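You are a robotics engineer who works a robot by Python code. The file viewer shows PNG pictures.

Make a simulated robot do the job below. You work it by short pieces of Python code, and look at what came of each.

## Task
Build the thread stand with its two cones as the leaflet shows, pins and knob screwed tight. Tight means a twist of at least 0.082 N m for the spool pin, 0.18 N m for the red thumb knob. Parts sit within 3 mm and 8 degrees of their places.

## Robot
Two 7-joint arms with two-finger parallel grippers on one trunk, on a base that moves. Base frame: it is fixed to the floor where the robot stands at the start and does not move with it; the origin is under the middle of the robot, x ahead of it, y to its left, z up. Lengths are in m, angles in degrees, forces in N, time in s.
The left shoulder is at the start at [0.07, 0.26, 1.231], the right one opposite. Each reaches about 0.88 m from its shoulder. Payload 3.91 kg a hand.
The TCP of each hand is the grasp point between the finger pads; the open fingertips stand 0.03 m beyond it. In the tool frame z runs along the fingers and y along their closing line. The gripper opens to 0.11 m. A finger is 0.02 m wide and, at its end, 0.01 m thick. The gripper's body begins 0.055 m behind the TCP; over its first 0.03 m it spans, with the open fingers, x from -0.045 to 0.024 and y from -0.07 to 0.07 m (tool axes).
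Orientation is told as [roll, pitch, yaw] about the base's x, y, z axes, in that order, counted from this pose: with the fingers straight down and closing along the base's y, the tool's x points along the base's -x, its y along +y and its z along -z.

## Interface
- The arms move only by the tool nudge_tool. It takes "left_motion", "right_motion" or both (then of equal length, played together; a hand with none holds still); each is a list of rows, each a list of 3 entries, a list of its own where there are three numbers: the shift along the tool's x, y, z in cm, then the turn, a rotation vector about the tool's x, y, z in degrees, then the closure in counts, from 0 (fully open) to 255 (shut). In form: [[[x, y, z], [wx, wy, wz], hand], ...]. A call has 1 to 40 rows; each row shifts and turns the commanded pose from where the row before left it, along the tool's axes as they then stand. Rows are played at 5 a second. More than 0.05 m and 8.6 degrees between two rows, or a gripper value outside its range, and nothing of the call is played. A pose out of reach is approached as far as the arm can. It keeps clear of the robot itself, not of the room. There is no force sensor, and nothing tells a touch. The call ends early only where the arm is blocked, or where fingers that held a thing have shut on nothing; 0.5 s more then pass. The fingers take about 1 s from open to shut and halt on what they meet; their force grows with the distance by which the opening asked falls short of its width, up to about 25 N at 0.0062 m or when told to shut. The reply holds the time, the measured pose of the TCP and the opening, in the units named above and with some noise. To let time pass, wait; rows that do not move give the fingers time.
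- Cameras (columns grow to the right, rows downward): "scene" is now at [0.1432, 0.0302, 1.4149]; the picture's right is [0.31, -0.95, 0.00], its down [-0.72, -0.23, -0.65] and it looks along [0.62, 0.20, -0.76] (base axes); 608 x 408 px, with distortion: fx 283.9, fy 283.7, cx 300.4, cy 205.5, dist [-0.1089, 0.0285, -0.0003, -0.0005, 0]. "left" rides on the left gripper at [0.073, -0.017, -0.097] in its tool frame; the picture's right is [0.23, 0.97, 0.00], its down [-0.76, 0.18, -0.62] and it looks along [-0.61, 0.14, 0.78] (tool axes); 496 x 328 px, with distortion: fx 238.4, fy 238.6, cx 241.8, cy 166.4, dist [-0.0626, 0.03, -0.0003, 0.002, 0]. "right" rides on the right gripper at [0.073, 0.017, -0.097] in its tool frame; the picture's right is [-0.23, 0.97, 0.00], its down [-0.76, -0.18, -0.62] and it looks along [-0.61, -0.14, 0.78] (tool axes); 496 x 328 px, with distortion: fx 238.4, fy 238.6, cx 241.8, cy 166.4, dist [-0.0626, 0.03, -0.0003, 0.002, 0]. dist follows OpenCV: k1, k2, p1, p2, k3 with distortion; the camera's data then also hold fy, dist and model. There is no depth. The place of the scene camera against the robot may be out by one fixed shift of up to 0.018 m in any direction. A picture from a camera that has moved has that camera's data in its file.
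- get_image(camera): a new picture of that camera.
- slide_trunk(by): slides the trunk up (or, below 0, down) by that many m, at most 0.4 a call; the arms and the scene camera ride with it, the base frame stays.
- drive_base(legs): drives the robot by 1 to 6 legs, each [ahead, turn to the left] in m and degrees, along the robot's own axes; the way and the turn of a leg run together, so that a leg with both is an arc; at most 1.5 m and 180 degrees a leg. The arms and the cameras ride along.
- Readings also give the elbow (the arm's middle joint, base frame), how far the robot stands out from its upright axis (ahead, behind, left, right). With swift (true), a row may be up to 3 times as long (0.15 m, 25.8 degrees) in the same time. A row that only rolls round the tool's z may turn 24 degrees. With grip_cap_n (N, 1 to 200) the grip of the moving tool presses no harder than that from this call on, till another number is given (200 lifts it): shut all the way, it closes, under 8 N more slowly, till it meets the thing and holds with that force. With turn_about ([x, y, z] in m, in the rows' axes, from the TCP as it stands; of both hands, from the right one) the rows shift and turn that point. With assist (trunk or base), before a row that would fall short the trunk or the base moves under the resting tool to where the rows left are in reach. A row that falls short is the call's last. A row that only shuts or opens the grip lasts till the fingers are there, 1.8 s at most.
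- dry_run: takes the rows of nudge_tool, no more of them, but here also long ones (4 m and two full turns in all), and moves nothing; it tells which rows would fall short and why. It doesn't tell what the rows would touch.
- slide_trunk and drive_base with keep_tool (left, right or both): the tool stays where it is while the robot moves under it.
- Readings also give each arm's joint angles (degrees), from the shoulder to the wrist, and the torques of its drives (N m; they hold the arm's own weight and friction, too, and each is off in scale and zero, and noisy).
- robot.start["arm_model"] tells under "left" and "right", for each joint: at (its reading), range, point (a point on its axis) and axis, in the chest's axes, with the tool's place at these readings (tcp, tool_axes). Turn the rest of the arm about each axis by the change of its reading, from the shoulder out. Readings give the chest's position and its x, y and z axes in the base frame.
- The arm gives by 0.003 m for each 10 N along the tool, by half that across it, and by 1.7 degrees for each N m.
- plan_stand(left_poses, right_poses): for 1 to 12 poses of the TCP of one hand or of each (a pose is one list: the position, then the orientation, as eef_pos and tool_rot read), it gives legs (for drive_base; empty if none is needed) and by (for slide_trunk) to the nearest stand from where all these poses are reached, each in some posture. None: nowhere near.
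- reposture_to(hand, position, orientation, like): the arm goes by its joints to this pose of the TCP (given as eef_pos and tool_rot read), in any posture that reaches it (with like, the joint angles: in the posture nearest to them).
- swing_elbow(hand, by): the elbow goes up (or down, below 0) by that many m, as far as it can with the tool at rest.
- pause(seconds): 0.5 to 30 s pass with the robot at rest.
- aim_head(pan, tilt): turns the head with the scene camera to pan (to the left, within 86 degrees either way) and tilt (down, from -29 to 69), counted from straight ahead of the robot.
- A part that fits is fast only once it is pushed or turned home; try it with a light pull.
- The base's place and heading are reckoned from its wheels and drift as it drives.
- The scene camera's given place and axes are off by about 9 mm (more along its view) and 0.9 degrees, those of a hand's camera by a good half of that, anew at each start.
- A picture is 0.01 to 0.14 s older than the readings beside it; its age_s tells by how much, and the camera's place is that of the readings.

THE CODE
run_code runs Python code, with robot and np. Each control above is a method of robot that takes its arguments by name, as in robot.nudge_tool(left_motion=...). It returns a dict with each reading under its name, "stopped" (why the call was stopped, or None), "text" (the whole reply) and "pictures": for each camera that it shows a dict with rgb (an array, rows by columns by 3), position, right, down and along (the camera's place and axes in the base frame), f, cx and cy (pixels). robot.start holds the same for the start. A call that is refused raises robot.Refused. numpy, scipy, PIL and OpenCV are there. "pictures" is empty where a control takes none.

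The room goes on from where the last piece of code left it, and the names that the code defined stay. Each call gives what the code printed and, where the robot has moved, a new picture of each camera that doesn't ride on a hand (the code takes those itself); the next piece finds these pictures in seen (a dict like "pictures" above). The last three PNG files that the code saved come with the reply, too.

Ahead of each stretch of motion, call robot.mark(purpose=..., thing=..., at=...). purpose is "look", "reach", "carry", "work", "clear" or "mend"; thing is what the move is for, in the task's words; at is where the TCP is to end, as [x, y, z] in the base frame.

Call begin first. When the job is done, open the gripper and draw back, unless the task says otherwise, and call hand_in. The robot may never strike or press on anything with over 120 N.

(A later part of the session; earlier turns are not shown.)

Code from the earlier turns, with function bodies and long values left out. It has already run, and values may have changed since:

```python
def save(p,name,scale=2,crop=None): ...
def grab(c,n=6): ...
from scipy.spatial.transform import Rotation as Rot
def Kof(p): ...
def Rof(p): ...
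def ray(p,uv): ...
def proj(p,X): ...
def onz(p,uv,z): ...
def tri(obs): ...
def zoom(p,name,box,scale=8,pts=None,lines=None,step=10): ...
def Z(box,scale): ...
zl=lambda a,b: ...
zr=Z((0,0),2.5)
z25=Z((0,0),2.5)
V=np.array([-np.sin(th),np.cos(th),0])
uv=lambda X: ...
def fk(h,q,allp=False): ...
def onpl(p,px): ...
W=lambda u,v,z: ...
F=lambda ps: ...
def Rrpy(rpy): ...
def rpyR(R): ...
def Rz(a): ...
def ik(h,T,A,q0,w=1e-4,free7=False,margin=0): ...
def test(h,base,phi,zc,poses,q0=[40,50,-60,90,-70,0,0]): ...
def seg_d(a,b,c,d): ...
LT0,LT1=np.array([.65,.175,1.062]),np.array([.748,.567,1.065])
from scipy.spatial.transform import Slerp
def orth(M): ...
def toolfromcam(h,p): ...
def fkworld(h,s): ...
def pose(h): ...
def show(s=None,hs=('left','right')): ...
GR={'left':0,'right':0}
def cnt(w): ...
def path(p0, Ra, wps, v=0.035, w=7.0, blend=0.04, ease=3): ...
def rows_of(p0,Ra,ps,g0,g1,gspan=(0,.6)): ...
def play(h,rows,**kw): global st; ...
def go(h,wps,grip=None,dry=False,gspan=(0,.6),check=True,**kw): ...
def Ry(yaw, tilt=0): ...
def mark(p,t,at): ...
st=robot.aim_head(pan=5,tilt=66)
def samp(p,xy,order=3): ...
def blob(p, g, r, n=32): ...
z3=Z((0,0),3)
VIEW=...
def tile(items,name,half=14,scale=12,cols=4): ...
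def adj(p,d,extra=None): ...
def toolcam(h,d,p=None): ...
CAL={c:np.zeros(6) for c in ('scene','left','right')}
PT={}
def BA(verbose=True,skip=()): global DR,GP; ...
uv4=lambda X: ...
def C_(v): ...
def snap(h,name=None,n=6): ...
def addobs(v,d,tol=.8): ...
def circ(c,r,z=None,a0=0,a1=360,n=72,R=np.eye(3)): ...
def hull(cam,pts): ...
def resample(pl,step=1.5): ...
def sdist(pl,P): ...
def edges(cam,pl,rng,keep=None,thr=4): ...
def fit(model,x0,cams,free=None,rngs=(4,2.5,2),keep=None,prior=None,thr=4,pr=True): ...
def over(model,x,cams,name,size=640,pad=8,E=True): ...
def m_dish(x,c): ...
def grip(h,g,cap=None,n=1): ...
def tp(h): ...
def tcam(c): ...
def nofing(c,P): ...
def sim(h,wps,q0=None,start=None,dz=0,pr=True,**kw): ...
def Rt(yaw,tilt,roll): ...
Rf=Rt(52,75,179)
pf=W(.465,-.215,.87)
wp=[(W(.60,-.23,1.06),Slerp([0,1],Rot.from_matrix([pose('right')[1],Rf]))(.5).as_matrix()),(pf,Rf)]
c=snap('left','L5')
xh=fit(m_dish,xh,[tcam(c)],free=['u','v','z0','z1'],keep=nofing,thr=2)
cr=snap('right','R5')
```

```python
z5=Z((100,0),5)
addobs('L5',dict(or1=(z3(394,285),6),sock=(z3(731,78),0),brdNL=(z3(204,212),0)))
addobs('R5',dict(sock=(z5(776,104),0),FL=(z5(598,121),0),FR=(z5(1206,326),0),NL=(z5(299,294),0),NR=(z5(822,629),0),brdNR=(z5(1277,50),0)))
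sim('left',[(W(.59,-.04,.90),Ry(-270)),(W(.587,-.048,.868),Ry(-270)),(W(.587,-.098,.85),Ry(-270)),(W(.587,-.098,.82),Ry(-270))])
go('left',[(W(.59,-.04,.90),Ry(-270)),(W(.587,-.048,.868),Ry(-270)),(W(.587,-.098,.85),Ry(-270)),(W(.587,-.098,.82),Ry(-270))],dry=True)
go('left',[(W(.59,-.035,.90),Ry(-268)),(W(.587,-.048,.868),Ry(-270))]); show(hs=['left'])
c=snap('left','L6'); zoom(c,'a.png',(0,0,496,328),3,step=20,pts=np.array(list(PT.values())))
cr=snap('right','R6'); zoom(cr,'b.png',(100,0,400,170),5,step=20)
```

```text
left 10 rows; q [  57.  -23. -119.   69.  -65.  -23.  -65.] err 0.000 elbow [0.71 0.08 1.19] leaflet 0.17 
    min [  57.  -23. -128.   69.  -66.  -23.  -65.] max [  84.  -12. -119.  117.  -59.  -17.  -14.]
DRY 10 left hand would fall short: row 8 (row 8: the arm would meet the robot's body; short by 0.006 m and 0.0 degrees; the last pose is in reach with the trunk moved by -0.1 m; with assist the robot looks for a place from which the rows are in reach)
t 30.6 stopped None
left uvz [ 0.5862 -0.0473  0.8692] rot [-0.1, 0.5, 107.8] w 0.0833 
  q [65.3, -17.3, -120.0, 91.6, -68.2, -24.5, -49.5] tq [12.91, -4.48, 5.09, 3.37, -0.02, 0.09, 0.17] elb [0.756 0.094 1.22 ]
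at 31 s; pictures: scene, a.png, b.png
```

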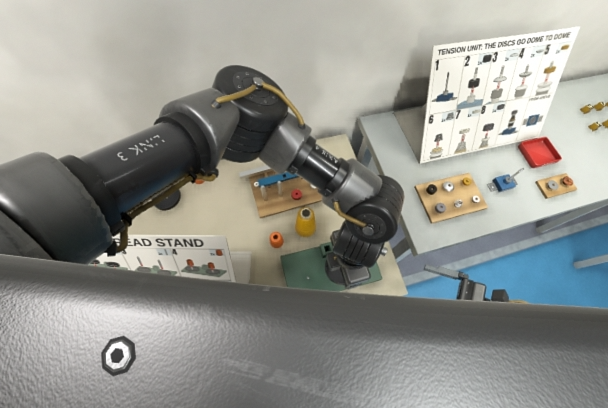

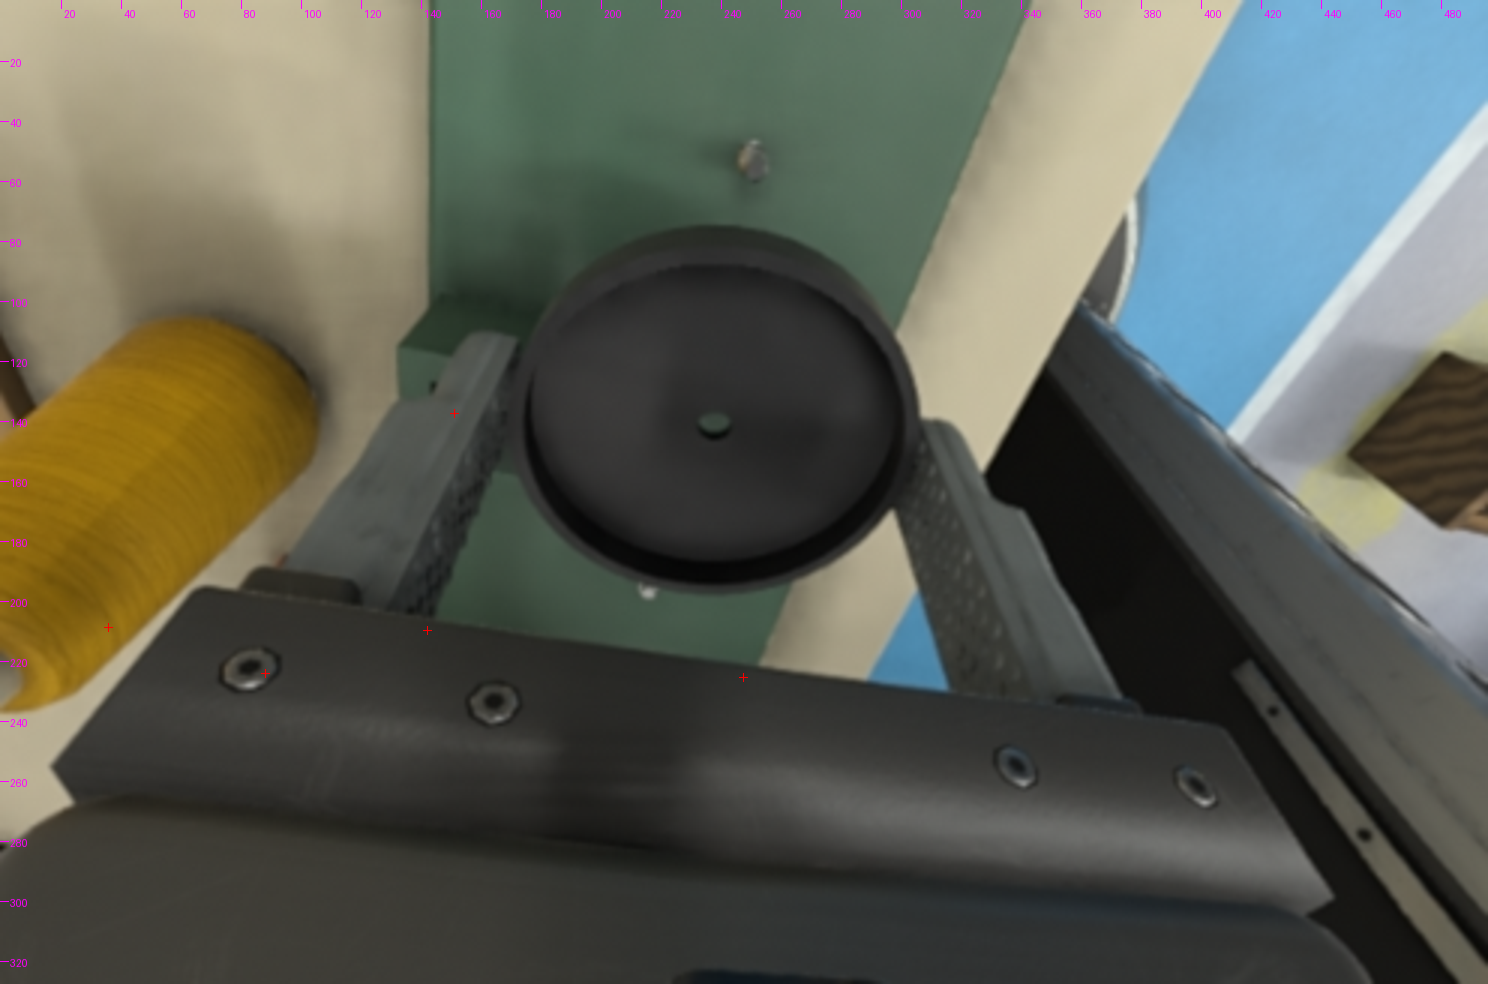

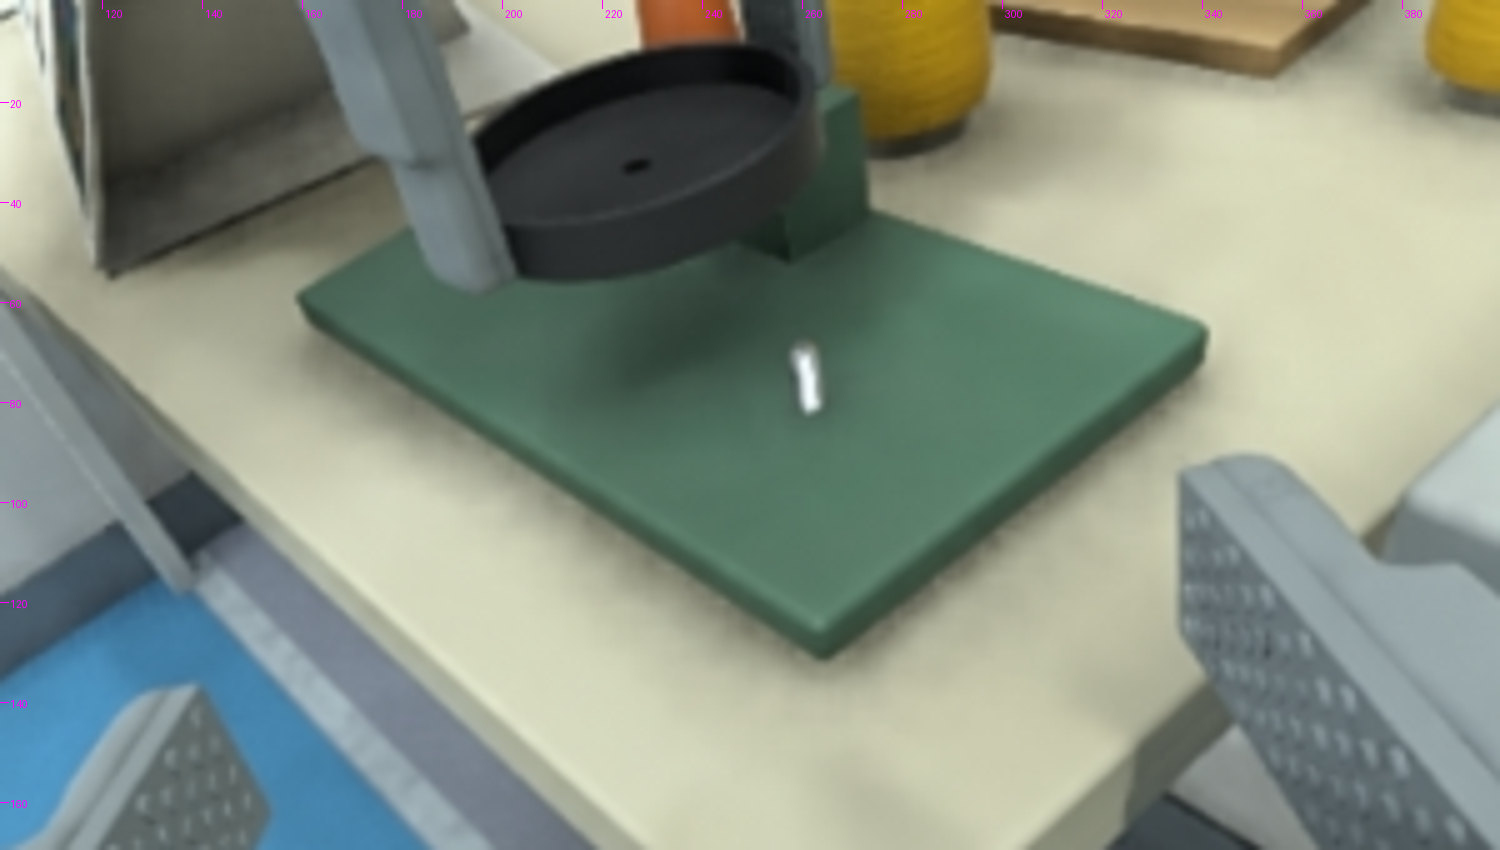

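```python
def simst(h,wps,dphi,dz=0,q0=None,start=None):
    global st
    keep=st; s=dict(st); s['chest axes']=(Rz(dphi)@np.array(st['chest axes']).T).T; st=s
    try: q=sim(h,wps,q0=q0,start=start or START,dz=dz,v=.05,w=12)
    finally: st=keep
    return q
START=pose('left')
for dphi in (-10,-15):
    print('=====',dphi)
    simst('left',[(W(.587,-.098,.82),Ry(-270))],dphi)
    simst('left',[(W(.587,-.098,1.0),Ry(-270))],dphi)
    simst('left',[(W(.587,.045,1.0),Ry(-270))],dphi)
    simst('left',[(W(.645,-.027,1.11),Ry(-270))],dphi)
    simst('left',[(W(.818,-.139,.88),Ry(-270))],dphi)
    simst('left',[(W(.93,0,.825),Ry(-270))],dphi)
    simst('left',[(W(.84,-.05,.82),Ry(-270))],dphi)
    simst('left',[(W(.8,0.05,.96),Ry(-270)),(W(.92,.375,.9),Ry(-270)),(W(.92,.375,.81),Ry(-270))],dphi)
```

```text
===== -10
left 5 rows; q [  61.  -16. -122.   79.  -62.  -23.  -53.] err 0.000 elbow [0.75 0.04 1.19] leaflet 0.20 
    min [  61.  -16. -122.   79.  -68.  -28.  -53.] max [  65.  -10. -120.   97.  -62.  -23.  -41.]
left 6 rows; q [  80.  -15. -106.  106.  -80.  -13.  -29.] err 0.000 elbow [0.78 0.02 1.31] leaflet 0.22 
    min [  66.  -15. -119.  100.  -80.  -27.  -39.] max [  80.  -10. -106.  106.  -69.  -13.  -29.]
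left 7 rows; q [  81.   -9. -115.  137.  -80.  -23.   -5.] err 0.000 elbow [0.82 0.05 1.31] leaflet 0.16 
    min [  66.  -10. -119.  101.  -80.  -28.  -39.] max [  81.   -8. -115.  137.  -69.  -23.   -5.]
left 9 rows; q [ 96.  -1. -97. 129. -80.  -0. -20.] err 0.000 elbow [0.85 0.08 1.42] leaflet 0.22 
    min [  66.  -10. -119.  100.  -80.  -28.  -39.] max [ 96.  -1. -97. 129. -69.  -0. -20.]
left 9 rows; q [  75.   -7. -120.   58.  -58.    1.  -80.] err 0.000 elbow [0.82 0.06 1.27] leaflet 0.22 
    min [  66.  -10. -120.   58.  -68.  -27.  -80.] max [  75.   -4. -118.   98.  -58.    1.  -41.]
left 10 rows; q [  72.   11. -127.   60.  -47.    3.  -94.] err 0.000 elbow [0.87 0.17 1.25] leaflet 0.22 
    min [  66.   -9. -127.   60.  -68.  -28.  -94.] max [  73.   12. -120.   99.  -47.    3.  -41.]
left 9 rows; q [  70.    4. -124.   67.  -50.   -5.  -83.] err 0.000 elbow [0.85 0.13 1.24] leaflet 0.22 
    min [  66.   -9. -124.   67.  -68.  -28.  -83.] max [  71.    4. -120.   99.  -50.   -5.  -41.]
left 17 rows; q [  66.   60. -128.   87.  -31.   -9. -123.] err 0.000 elbow [0.86 0.48 1.28] leaflet 0.18 
    min [  66.   -9. -128.   87.  -69.  -28. -123.] max [  83.   67. -117.  116.  -31.   -9.  -40.]
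===== -15
left 5 rows; q [  62.  -11. -122.   83.  -62.  -25.  -48.] err 0.000 elbow [0.76 0.02 1.19] leaflet 0.21 
    min [  62.  -11. -122.   83.  -68.  -30.  -48.] max [  65.   -7. -120.  101.  -62.  -25.  -36.]
left 6 rows; q [  81.  -11. -107.  110.  -79.  -13.  -23.] err 0.000 elbow [ 0.8  -0.01  1.32] leaflet 0.23 
    min [  66.  -11. -119.  103.  -79.  -29.  -34.] max [  81.   -7. -107.  110.  -69.  -13.  -23.]
left 7 rows; q [  81.   -8. -117.  140.  -80.  -25.    3.] err 0.000 elbow [0.81 0.01 1.31] leaflet 0.16 
    min [  66.   -8. -120.  104.  -80.  -30.  -34.] max [  81.   -5. -117.  140.  -69.  -25.    3.]
left 9 rows; q [ 97.   2. -99. 134. -79.  -1. -13.] err 0.000 elbow [0.86 0.05 1.42] leaflet 0.22 
    min [  66.   -6. -120.  104.  -79.  -29.  -34.] max [ 97.   2. -99. 134. -69.  -1. -13.]
left 9 rows; q [  76.    1. -119.   67.  -58.   -2.  -76.] err 0.000 elbow [0.84 0.06 1.27] leaflet 0.23 
    min [  66.   -6. -120.   67.  -68.  -29.  -76.] max [  76.    2. -118.  102.  -58.   -2.  -36.]
left 10 rows; q [  73.   19. -126.   67.  -46.   -1.  -91.] err 0.000 elbow [0.9  0.17 1.26] leaflet 0.22 
    min [  66.   -5. -126.   67.  -68.  -30.  -91.] max [  73.   19. -120.  103.  -46.   -1.  -36.]
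left 9 rows; q [  71.   11. -124.   74.  -49.   -8.  -80.] err 0.000 elbow [0.87 0.12 1.24] leaflet 0.23 
    min [  66.   -6. -124.   74.  -68.  -30.  -80.] max [  71.   11. -120.  102.  -49.   -8.  -36.]
left 17 rows; q [  64.   66. -129.   89.  -27.  -10. -123.] err 0.000 elbow [0.88 0.47 1.29] leaflet 0.18 
    min [  64.   -5. -129.   89.  -69.  -30. -123.] max [  83.   74. -118.  120.  -27.  -10.  -35.]
at 31 s; pictures: none, as the robot has not moved
```

```python
BA(False)
print({c:(CAL[c]*1000).round(1) for c in CAL})
st=robot.drive_base(legs=[[0,-9]],keep_tool='both'); show(); print(st['robot x, y, heading'])
c=snap('left','L7'); zoom(c,'a.png',(0,0,496,328),3,step=20,pts=np.array(list(PT.values())))
cr=snap('right','R7'); zoom(cr,'b.png',(100,0,400,170),5,step=20,pts=np.array(list(PT.values())))
tile([(C_('L6'),(251,53)),(c,(251,53)),(C_('R6'),(261,75)),(cr,(261,75))],'c.png')
```

```text
{'scene': array([-11.2,   4.4,  25.6,  -1.1,  -3.2,  -0.4]), 'left': array([ 1.2, -0.8, -6.7, 11.9,  6.1, 11.6]), 'right': array([ 2.6,  0.5, 10.9,  3.7,  5.9,  2.7])}
t 33.0 stopped None
left uvz [ 0.5866 -0.0473  0.8691] rot [0.1, 0.0, 107.9] w 0.0833 
  q [65.5, -10.7, -119.3, 97.9, -68.8, -27.0, -41.5] tq [14.74, -3.59, 5.7, 3.11, -0.22, 0.18, 0.04] elb [0.78  0.064 1.217]
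right uvz [ 0.4647 -0.2137  0.8699] rot [4.0, 74.8, -105.7] w 0.1099 
  q [30.3, 58.0, -111.0, 95.2, 19.4, 35.6, -152.0] tq [6.38, 13.38, 2.55, 5.85, 1.08, 1.14, 0.24] elb [ 0.231 -0.466  1.182]
[0.3026, 0.2158, -10.9]
at 33 s; pictures: scene, a.png, b.png, c.png
```

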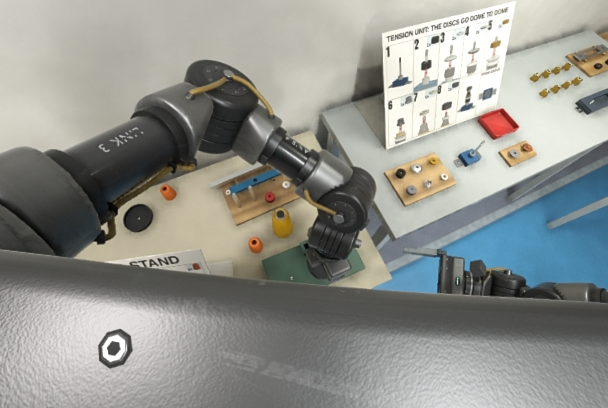

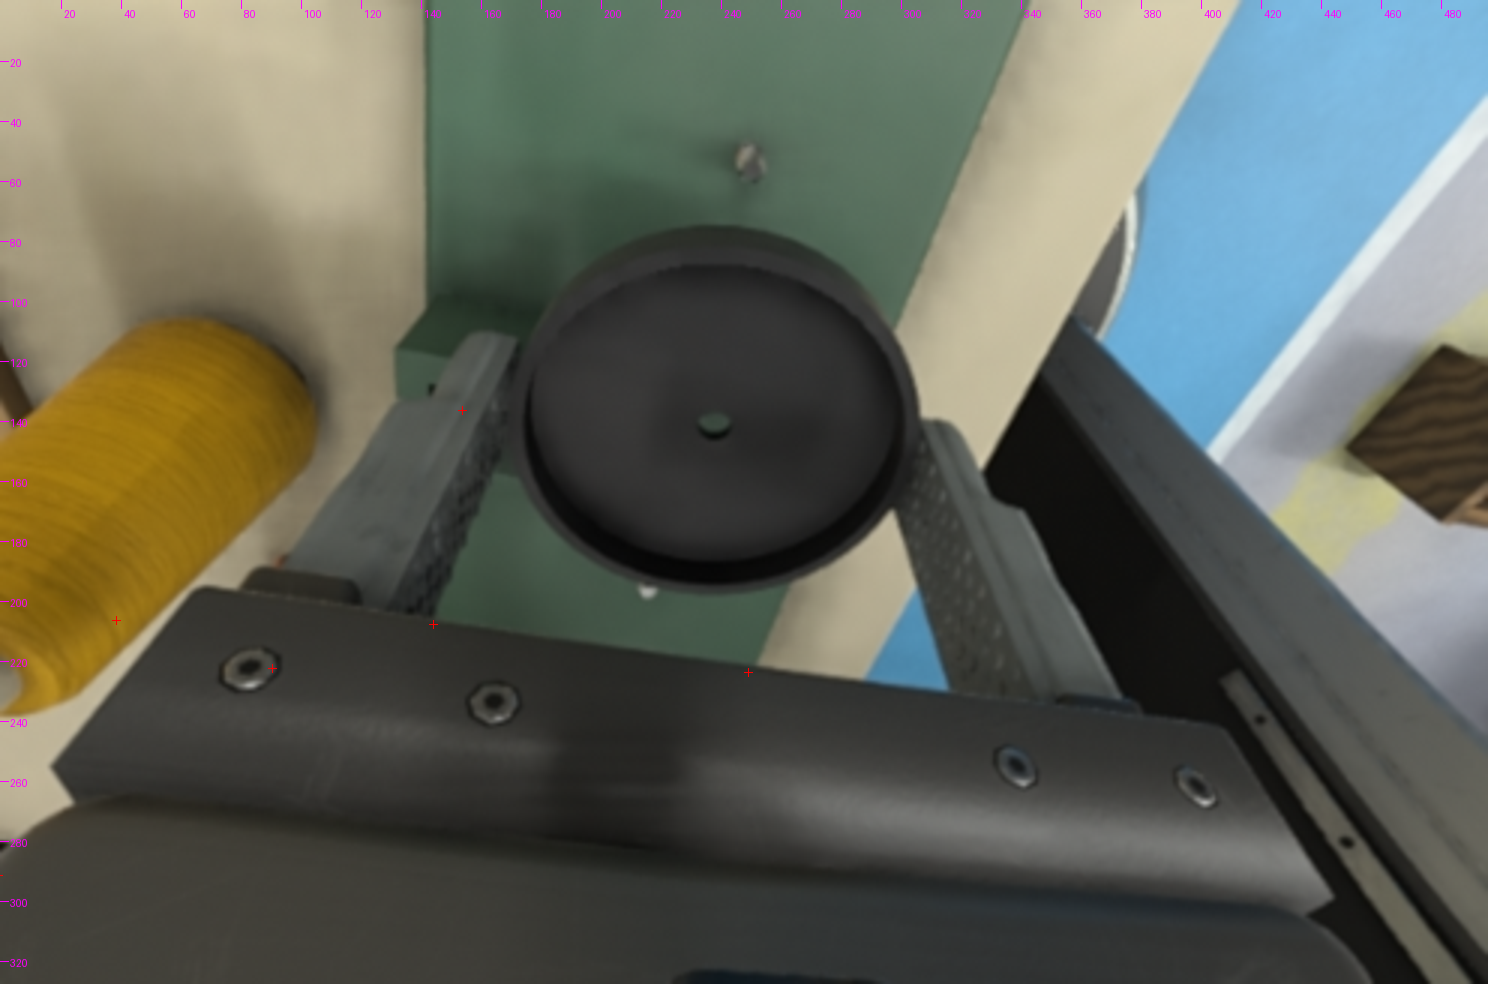

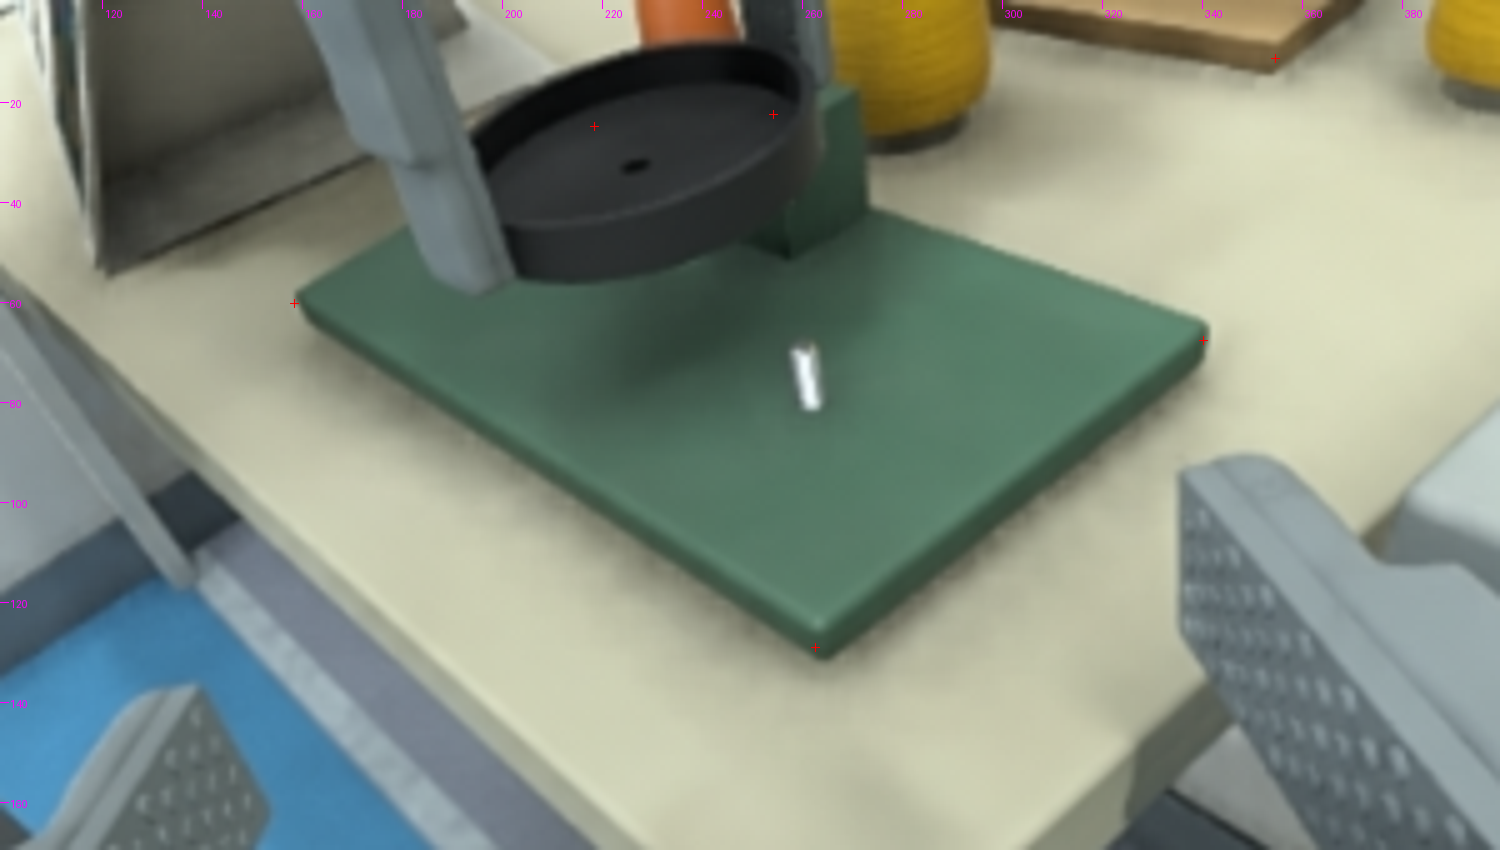

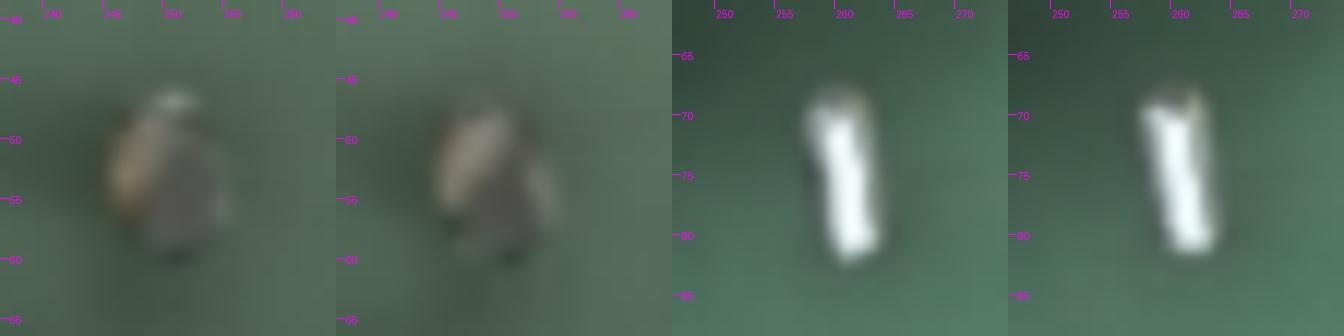

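```python
def snap(h,name=None,n=6):
    p=grab(h,n); p['h']=h; p['st']={k:v for k,v in st.items() if k!='pictures'}
    if name: VIEW[name]=(h,p,2)
    return adj(p,CAL[h])
for v in ('L7','R7'): VIEW[v]=(*VIEW[v][:2],2)
def chroma(c):
    q=dict(c); im=c['rgb'].astype(float); g=im[...,1]-im[...,0]
    q['rgb']=np.repeat(np.clip((g-2)*6,0,255)[...,None],3,2).astype(np.uint8); return q
def m_cyl(x,c):
    o=W(x['u'],x['v'],0); return [hull(c,[circ(o,x['r'],x['z0']),circ(o,x.get('r1',x['r']),x['z1'])])]
cs=[chroma(c),chroma(cr)]
xs=fit(m_cyl,dict(u=.582,v=-.095,r=.003,z0=.79,z1=.808),cs); over(m_cyl,xs,cs,'a.png',size=400)
print('left only'); fit(m_cyl,xs,cs[:1],free=['u','v','r'])
xr=fit(m_dish,dict(xh,u=.5866,v=-.045,z0=.836,z1=.848),[cr],free=['u','v','z0','z1'],keep=lambda c,P:(P[:,0]>204)); over(m_dish,xr,[cr],'b.png')
xl=fit(m_dish,xr,[c],free=['u','v','z0','z1'],keep=nofing,thr=2)
print(tp('left'))
```

```text
{'u': 0.5812, 'v': -0.0933, 'r': 0.0022, 'z0': 0.7892, 'z1': 0.8116} n 52 med 0.65
left only
{'u': 0.5828, 'v': -0.0922, 'r': 0.0036} n 33 med 0.52
{'u': 0.5815, 'v': -0.0538, 'z0': 0.8421, 'z1': 0.8522} n 183 med 0.39
{'u': 0.5824, 'v': -0.0528, 'z0': 0.8372, 'z1': 0.8516} n 359 med 0.92
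(array([ 0.5874, -0.0466,  0.8686]), array([ 0.17, -0.06, 89.91]))
at 33 s; pictures: a.png, b.png
```

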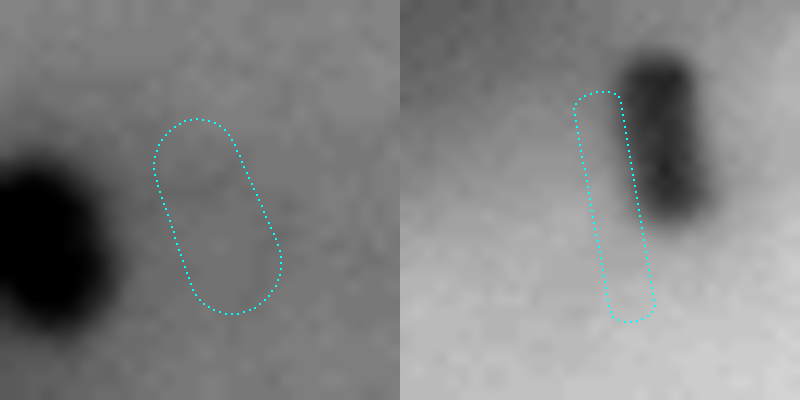

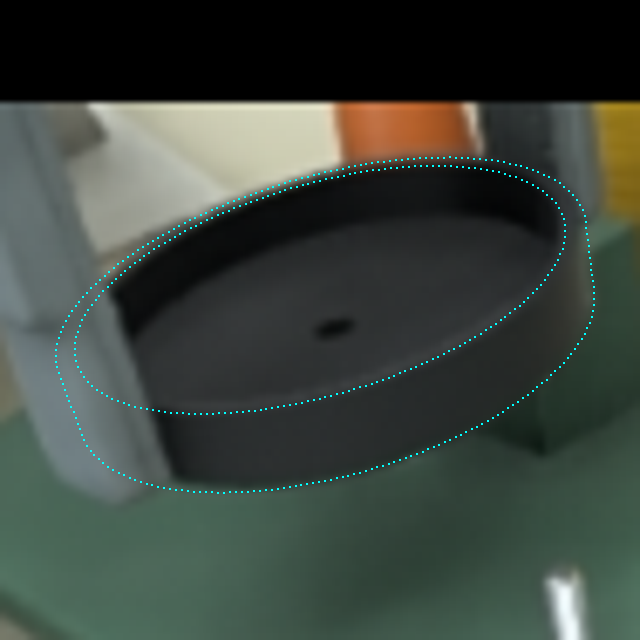

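```python
for a,b in [((250.3,55.5),(260.4,69.3)),((249,51.5),(261.7,80.3))]:
    X,e=tri([(c,a),(cr,b)]); print(uv4(X),e)
xs=fit(m_cyl,dict(u=uv4(X)[0],v=uv4(X)[1],r=.003,z0=.792,z1=.806),cs,rngs=(3,2.5,2)); over(m_cyl,xs,cs,'a.png',size=400)
print('left only'); fit(m_cyl,xs,cs[:1],free=['u','v','r'])
def held(x,z,h='left',c=None):
    p,R=toolfromcam(h,adj(c,np.zeros(6))) if False else pose(h)
    return p+R@Ry(0).T@W(x['u'],x['v'],z)
H=held(xh,xh['z0']+.003); print('hole top',uv4(H),proj(cr,H),z5(635,165),proj(c,H))
X,e=tri([(c,z3(714,425)),(cr,z5(635,165))]); print(uv4(X),e)
u_,v_,z_=uv4(held(xh,xh['z0']))
xr=fit(m_dish,dict(xh,u=u_,v=v_,z0=z_,z1=z_+.012),[cr],free=['u','v','z0','z1'],keep=lambda c,P:(P[:,0]>204),rngs=(2,1.5,1.5)); over(m_dish,xr,[cr],'b.png')
xl=fit(m_dish,dict(xh,u=u_,v=v_,z0=z_,z1=z_+.012),[c],free=['u','v','z0','z1'],keep=nofing,thr=2)
```

```text
[ 0.5897 -0.0908  0.8086] [[-0.6, -1.2], [-0.7, -0.1]]
[ 0.5897 -0.0901  0.7941] [[-0.6, -1.1], [-0.7, -0.0]]
{'u': 0.5896, 'v': -0.0905, 'r': 0.003, 'z0': 0.7953, 'z1': 0.8086} n 50 med 0.38
left only
{'u': 0.5894, 'v': -0.0903, 'r': 0.0028} n 25 med 0.49
hole top [ 0.5871 -0.0443  0.8386] [[225.5174  34.2369]] [226.5  32.5] [[238.0727 141.3154]]
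[ 0.5879 -0.0456  0.8405] [[-0.1, -0.2], [-0.1, -0.0]]
{'u': 0.5813, 'v': -0.0539, 'z0': 0.8422, 'z1': 0.8523} n 181 med 0.32
{'u': 0.5874, 'v': -0.0441, 'z0': 0.8363, 'z1': 0.848} n 446 med 0.1
at 33 s; pictures: a.png, b.png
```

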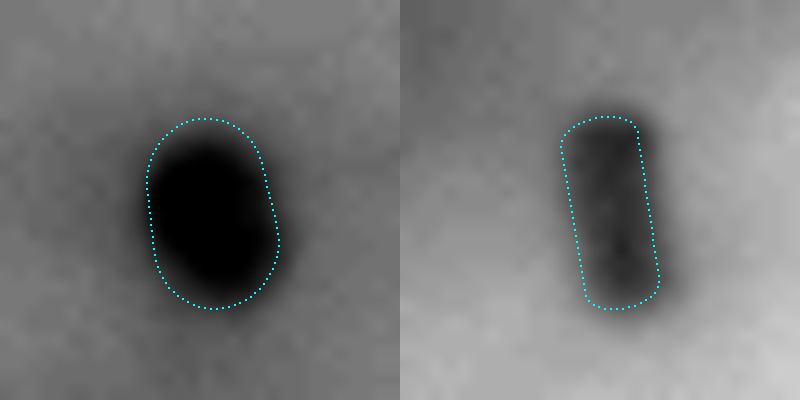

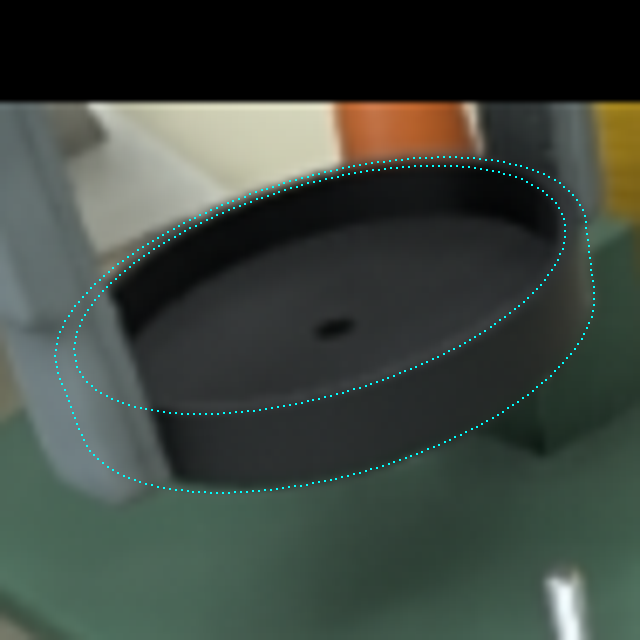

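```python
def rel(h,d,n=None,yaw=0,g=None,**kw):
    # straight shift d (table axes, m) of the commanded pose
    p,R=pose(h); D=W(*d); n=n or max(2,int(np.ceil(np.linalg.norm(D)/.012)))
    s=np.linspace(0,1,n+1); s=s*s*(3-2*s) if n>3 else s
    ps=[(p+D*f,Rz(yaw*f)@R,f) for f in s[1:]]
    return play(h,rows_of(p,R,ps,GR[h],GR[h] if g is None else g,(0,1)),**kw)
RC=dict(cr); RC['cx']+=1.; RC['cy']-=1.7
def rsnap():
    q=dict(RC); q['rgb']=grab('right')['rgb']; return q
studR=np.array([.5895,-.0903,.8065])
p,R=pose('left')
go('left',[(p+W(.0021,-.040,-.008),R),(p+W(.0021,-.0462,-.0258),R)],v=.02,blend=.01); show(hs=['left']); print(tp('left'))
c=snap('left'); cr=rsnap()
def cylL(o,r,z0,z1): return [circ(W(o[0],o[1],z),r) for z in (z0,z1)]
print('hole',uv4(held(xh,xh['z0'])))
zoom(c,'a.png',(218,122,258,162),16,lines=cylL(studR,.0028,studR[2],studR[2]),step=5); zoom(cr,'b.png',(180,0,340,140),7,lines=cylL(studR,.0028,.791,studR[2]))
```

```text
t 34.6 stopped None
left uvz [ 0.5894 -0.091   0.8427] rot [0.1, 0.0, 107.9] w 0.0833 
  q [62.3, -14.5, -118.3, 83.4, -66.1, -24.1, -51.7] tq [14.04, -4.44, 4.76, 4.13, -0.06, 0.06, 0.08] elb [0.753 0.05  1.202]
(array([ 0.5898, -0.092 ,  0.8425]), array([ 0.15, -0.03, 89.81]))
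hole [ 0.5896 -0.0897  0.8095]
at 35 s; pictures: scene, a.png, b.png
```

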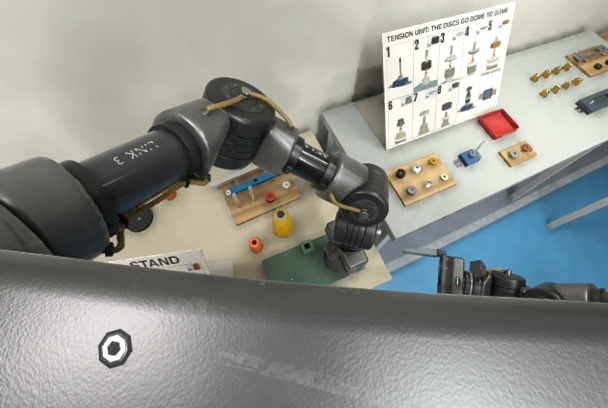

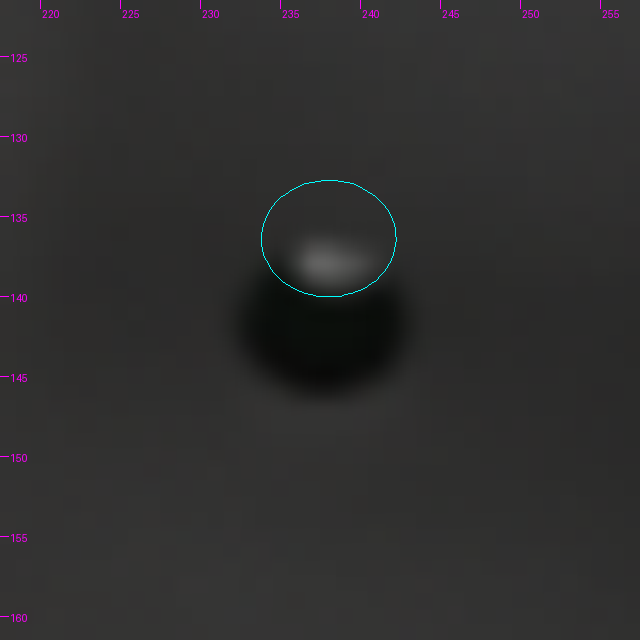

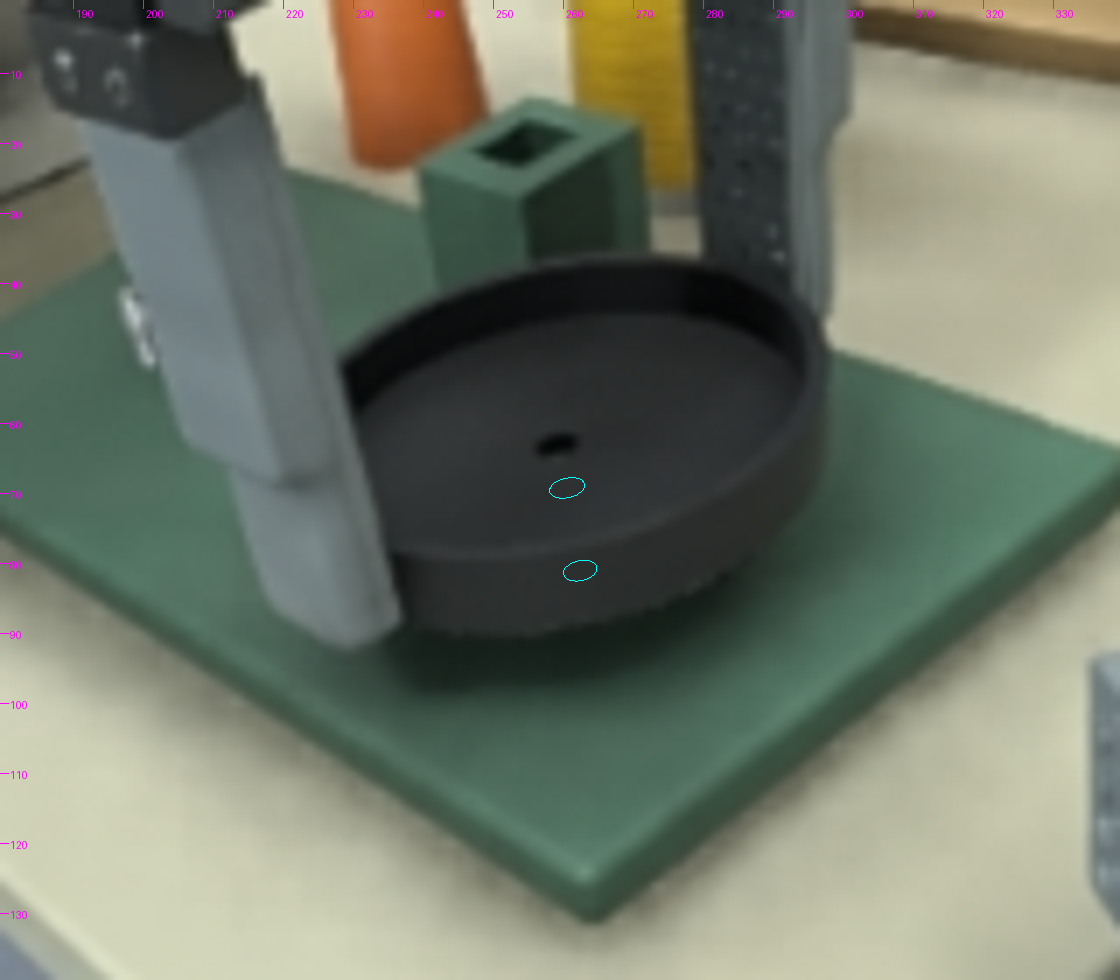

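```python
rel('left',(0,-.0005,-.008),n=4); print(tp('left')); show(hs=['left'])
c=snap('left'); cr=rsnap()
zoom(c,'a.png',(218,122,258,162),16,lines=cylL(studR,.0028,studR[2],studR[2]),step=5); zoom(cr,'b.png',(220,30,310,100),8,lines=cylL(studR,.0028,.791,studR[2]))
_=fit(m_dish,xh,[tcam(c)],free=['u','v','z0','z1'],keep=nofing,thr=2)
```

```text
(array([ 0.5907, -0.0942,  0.8404]), array([ 0.1 , -0.05, 89.77]))
t 35.8 stopped None
left uvz [ 0.5906 -0.094   0.8401] rot [0.1, 0.0, 107.8] w 0.0836 
  q [62.1, -14.8, -118.5, 82.1, -65.7, -23.7, -52.7] tq [10.5, -3.74, 3.59, 1.85, 0.46, 0.12, 0.17] elb [0.75  0.047 1.201]
{'u': 0.0016, 'v': -0.0001, 'z0': -0.0299, 'z1': -0.0185} n 440 med 0.3
at 36 s; pictures: scene, a.png, b.png
```

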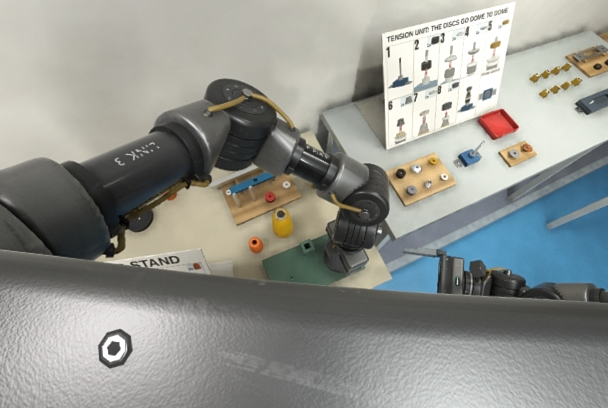

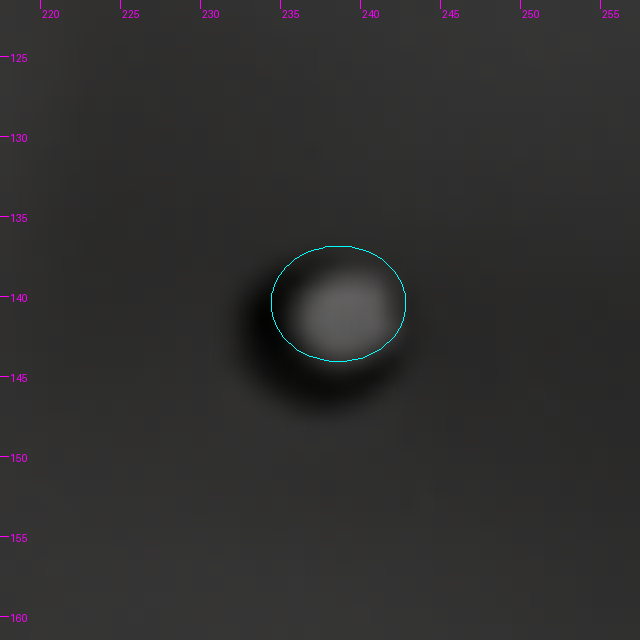

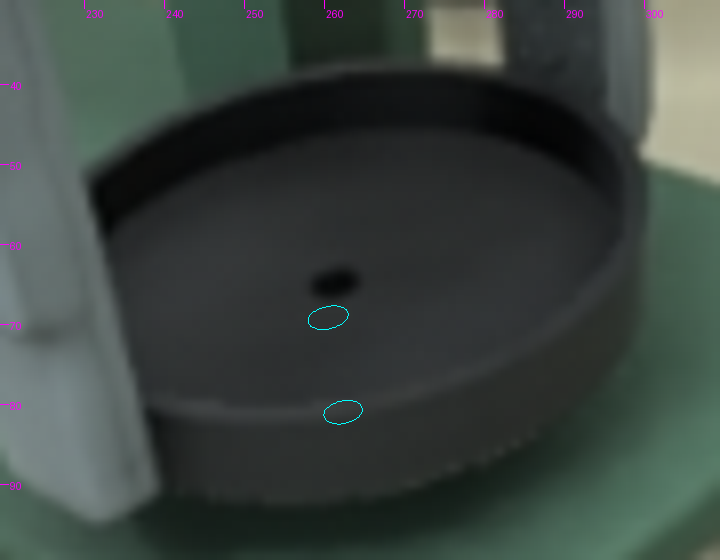

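```python
def chk(h='left'):
    print('tcp',*tp(h),'w',st[h+'_gripper_width'],'tq',st[h+'_joint torques'],'q7',st[h+'_joint angles'][6],'t',st['t'])
rel('left',(0,.0005,.004),n=2); chk()
c=snap('left'); cr=rsnap()
zoom(c,'a.png',(218,122,258,162),16,step=5); zoom(cr,'b.png',(220,30,310,100),8,lines=cylL(studR,.0028,.791,studR[2]))
def m_dishT(x,c):
    o=W(x['u'],x['v'],x['z0']); R=Rot.from_rotvec(V*x['a']*10).as_matrix(); t=o+R[:,2]*.0116
    return [hull(c,[circ(o,x['r'],R=R),circ(t,x['r'],R=R)]),proj(c,circ(t,x['ri'],R=R))]
xt=fit(m_dishT,dict(xh,a=0),[tcam(c)],free=['u','v','z0','a'],keep=nofing,thr=2)
```

```text
tcp [ 0.5901 -0.0928  0.8399] [ 0.11  0.   89.87] w 0.0834 tq [14.87, -4.51, 5.97, 3.83, -0.17, 0.13, 0.04] q7 -52.3 t 36.4
{'u': 0.0023, 'v': 0.0002, 'z0': -0.0311, 'a': -0.0035} n 447 med 0.12
at 36 s; pictures: scene, a.png, b.png
```

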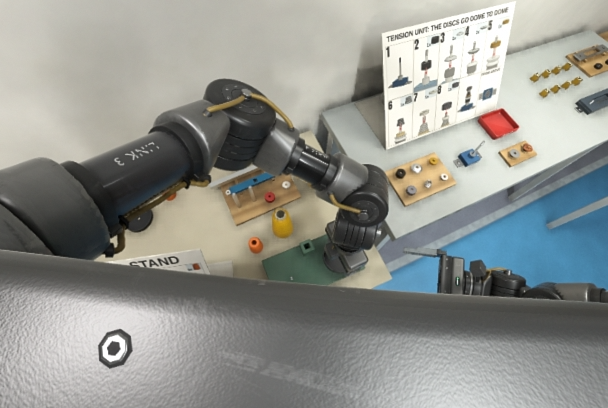

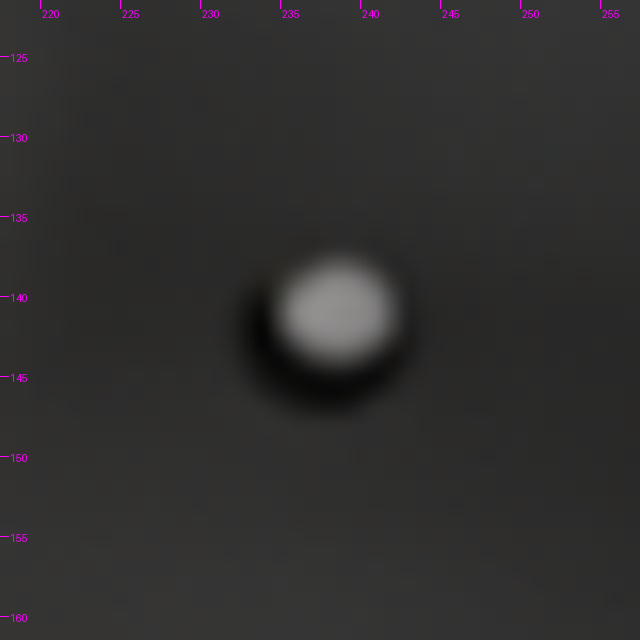

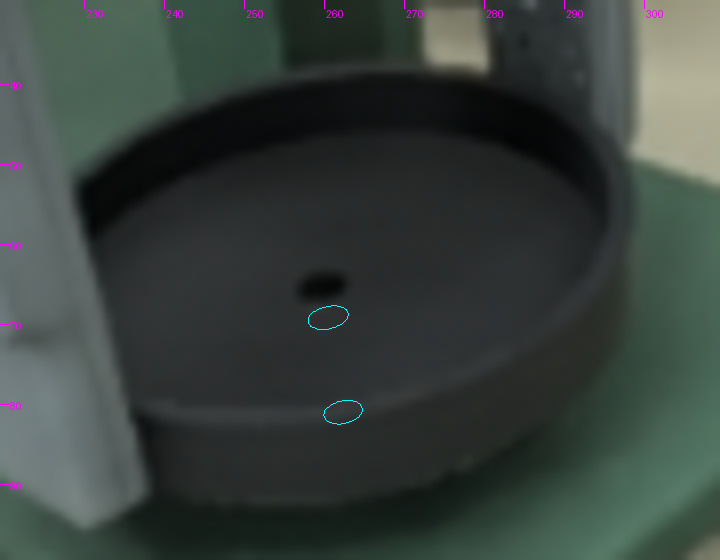

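```python
rel('left',(-.0004,.0003,-.004),n=3); chk()
c=snap('left'); cr=rsnap()
zoom(c,'a.png',(218,122,258,162),12,step=5); zoom(cr,'b.png',(220,30,310,100),7,lines=cylL(studR,.0028,.791,studR[2]))
xt=fit(m_dishT,xt,[tcam(c)],free=['u','v','z0','a'],keep=nofing,thr=2)
```

```text
tcp [ 0.5884 -0.0919  0.8343] [ 0.1   0.01 89.9 ] w 0.0834 tq [14.8, -5.11, 4.67, 3.05, -0.19, -0.01, -0.02] q7 -52.9 t 37.3
{'u': 0.0024, 'v': 0.0002, 'z0': -0.0311, 'a': -0.0036} n 448 med 0.1
at 37 s; pictures: scene, a.png, b.png
```

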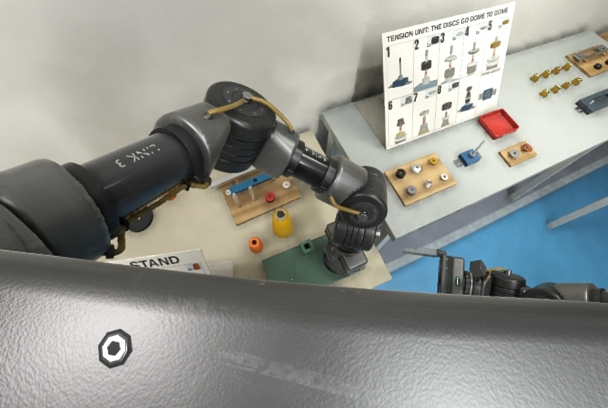

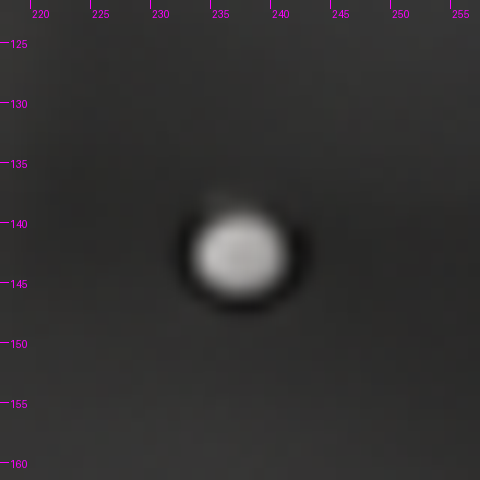

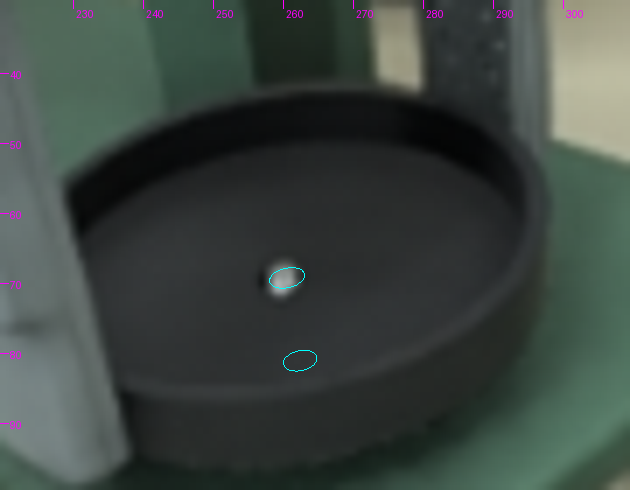

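```python
rel('left',(0,0,-.012),n=5); chk()
c=snap('left'); cr=rsnap()
zoom(c,'a.png',(218,122,258,162),12,step=5); zoom(cr,'b.png',(150,0,350,140),5,lines=cylL(studR,.0028,.791,studR[2]))
xt=fit(m_dishT,xt,[tcam(c)],free=['u','v','z0','a'],keep=nofing,thr=2)
```

```text
tcp [ 0.588  -0.0912  0.8253] [ 0.06  0.26 89.93] w 0.0835 tq [13.48, -4.48, 3.8, 2.84, -0.51, 0.17, 0.28] q7 -56.3 t 38.3
{'u': 0.0023, 'v': 0.0002, 'z0': -0.0311, 'a': -0.0003} n 443 med 0.1
at 38 s; pictures: scene, a.png, b.png
```

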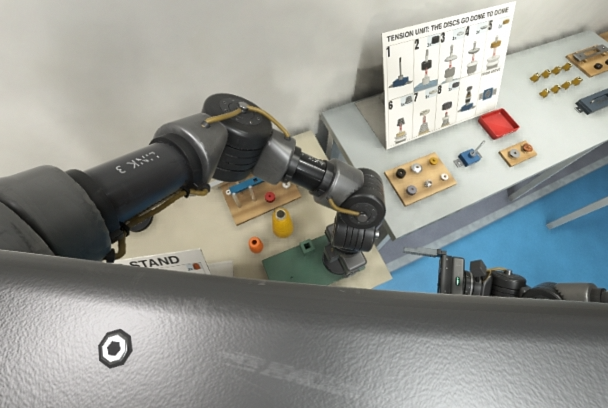

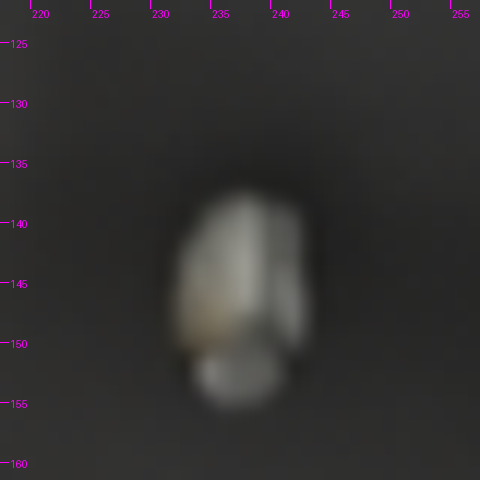

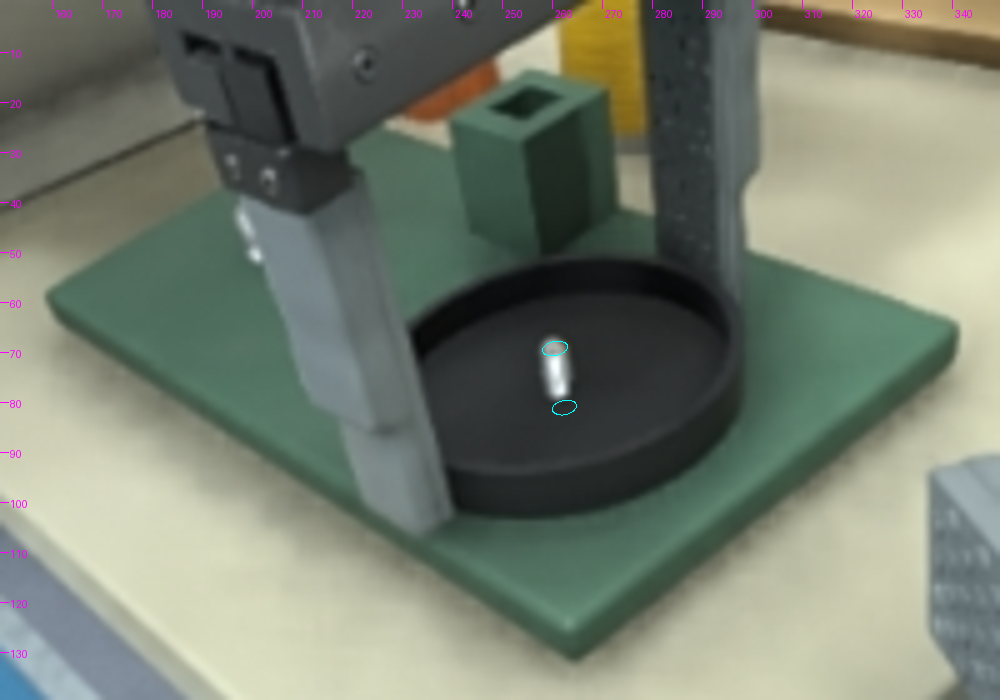

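```python
SN=[]
def snap(h,name=None,n=6):
    p=grab(h,n); p['h']=h; p['st']={k:v for k,v in st.items() if k!='pictures'}
    if name: VIEW[name]=(h,p,2)
    SN.append(p); return adj(p,CAL[h])
def rsnap():
    p=snap('right'); q=dict(RC); q['rgb']=p['rgb']; return q
print('wall',[uv(onz(C_('R0'),zr(*a),0)) for a in [(500,462),(640,392),(400,510)]],uv(onz(C_('S0'),z25(1050,633),0)))
mark('clear','black dish',W(.588,-.085,.88))
grip('left',cnt(.098))
go('left',[(W(.588,-.09,.86),Ry(-270)),(W(.595,-.06,.90),Ry(-270))],blend=.02); chk()
c=snap('left','L8'); cr=rsnap(); zoom(c,'a.png',(0,0,496,240),3,step=20); zoom(cr,'b.png',(150,0,350,140),5)
```

```text
wall [array([ 1.077, -0.967,  0.   ]), array([ 1.07 , -0.526,  0.   ]), array([ 1.077, -1.338,  0.   ])] [ 0.994 -0.687  0.   ]
tcp [ 0.5952 -0.0604  0.8993] [ 0.19 -0.13 89.89] w 0.0978 tq [13.98, -4.17, 5.3, 3.33, -0.28, 0.24, 0.07] q7 -39.2 t 40.7
at 41 s; pictures: scene, a.png, b.png
```

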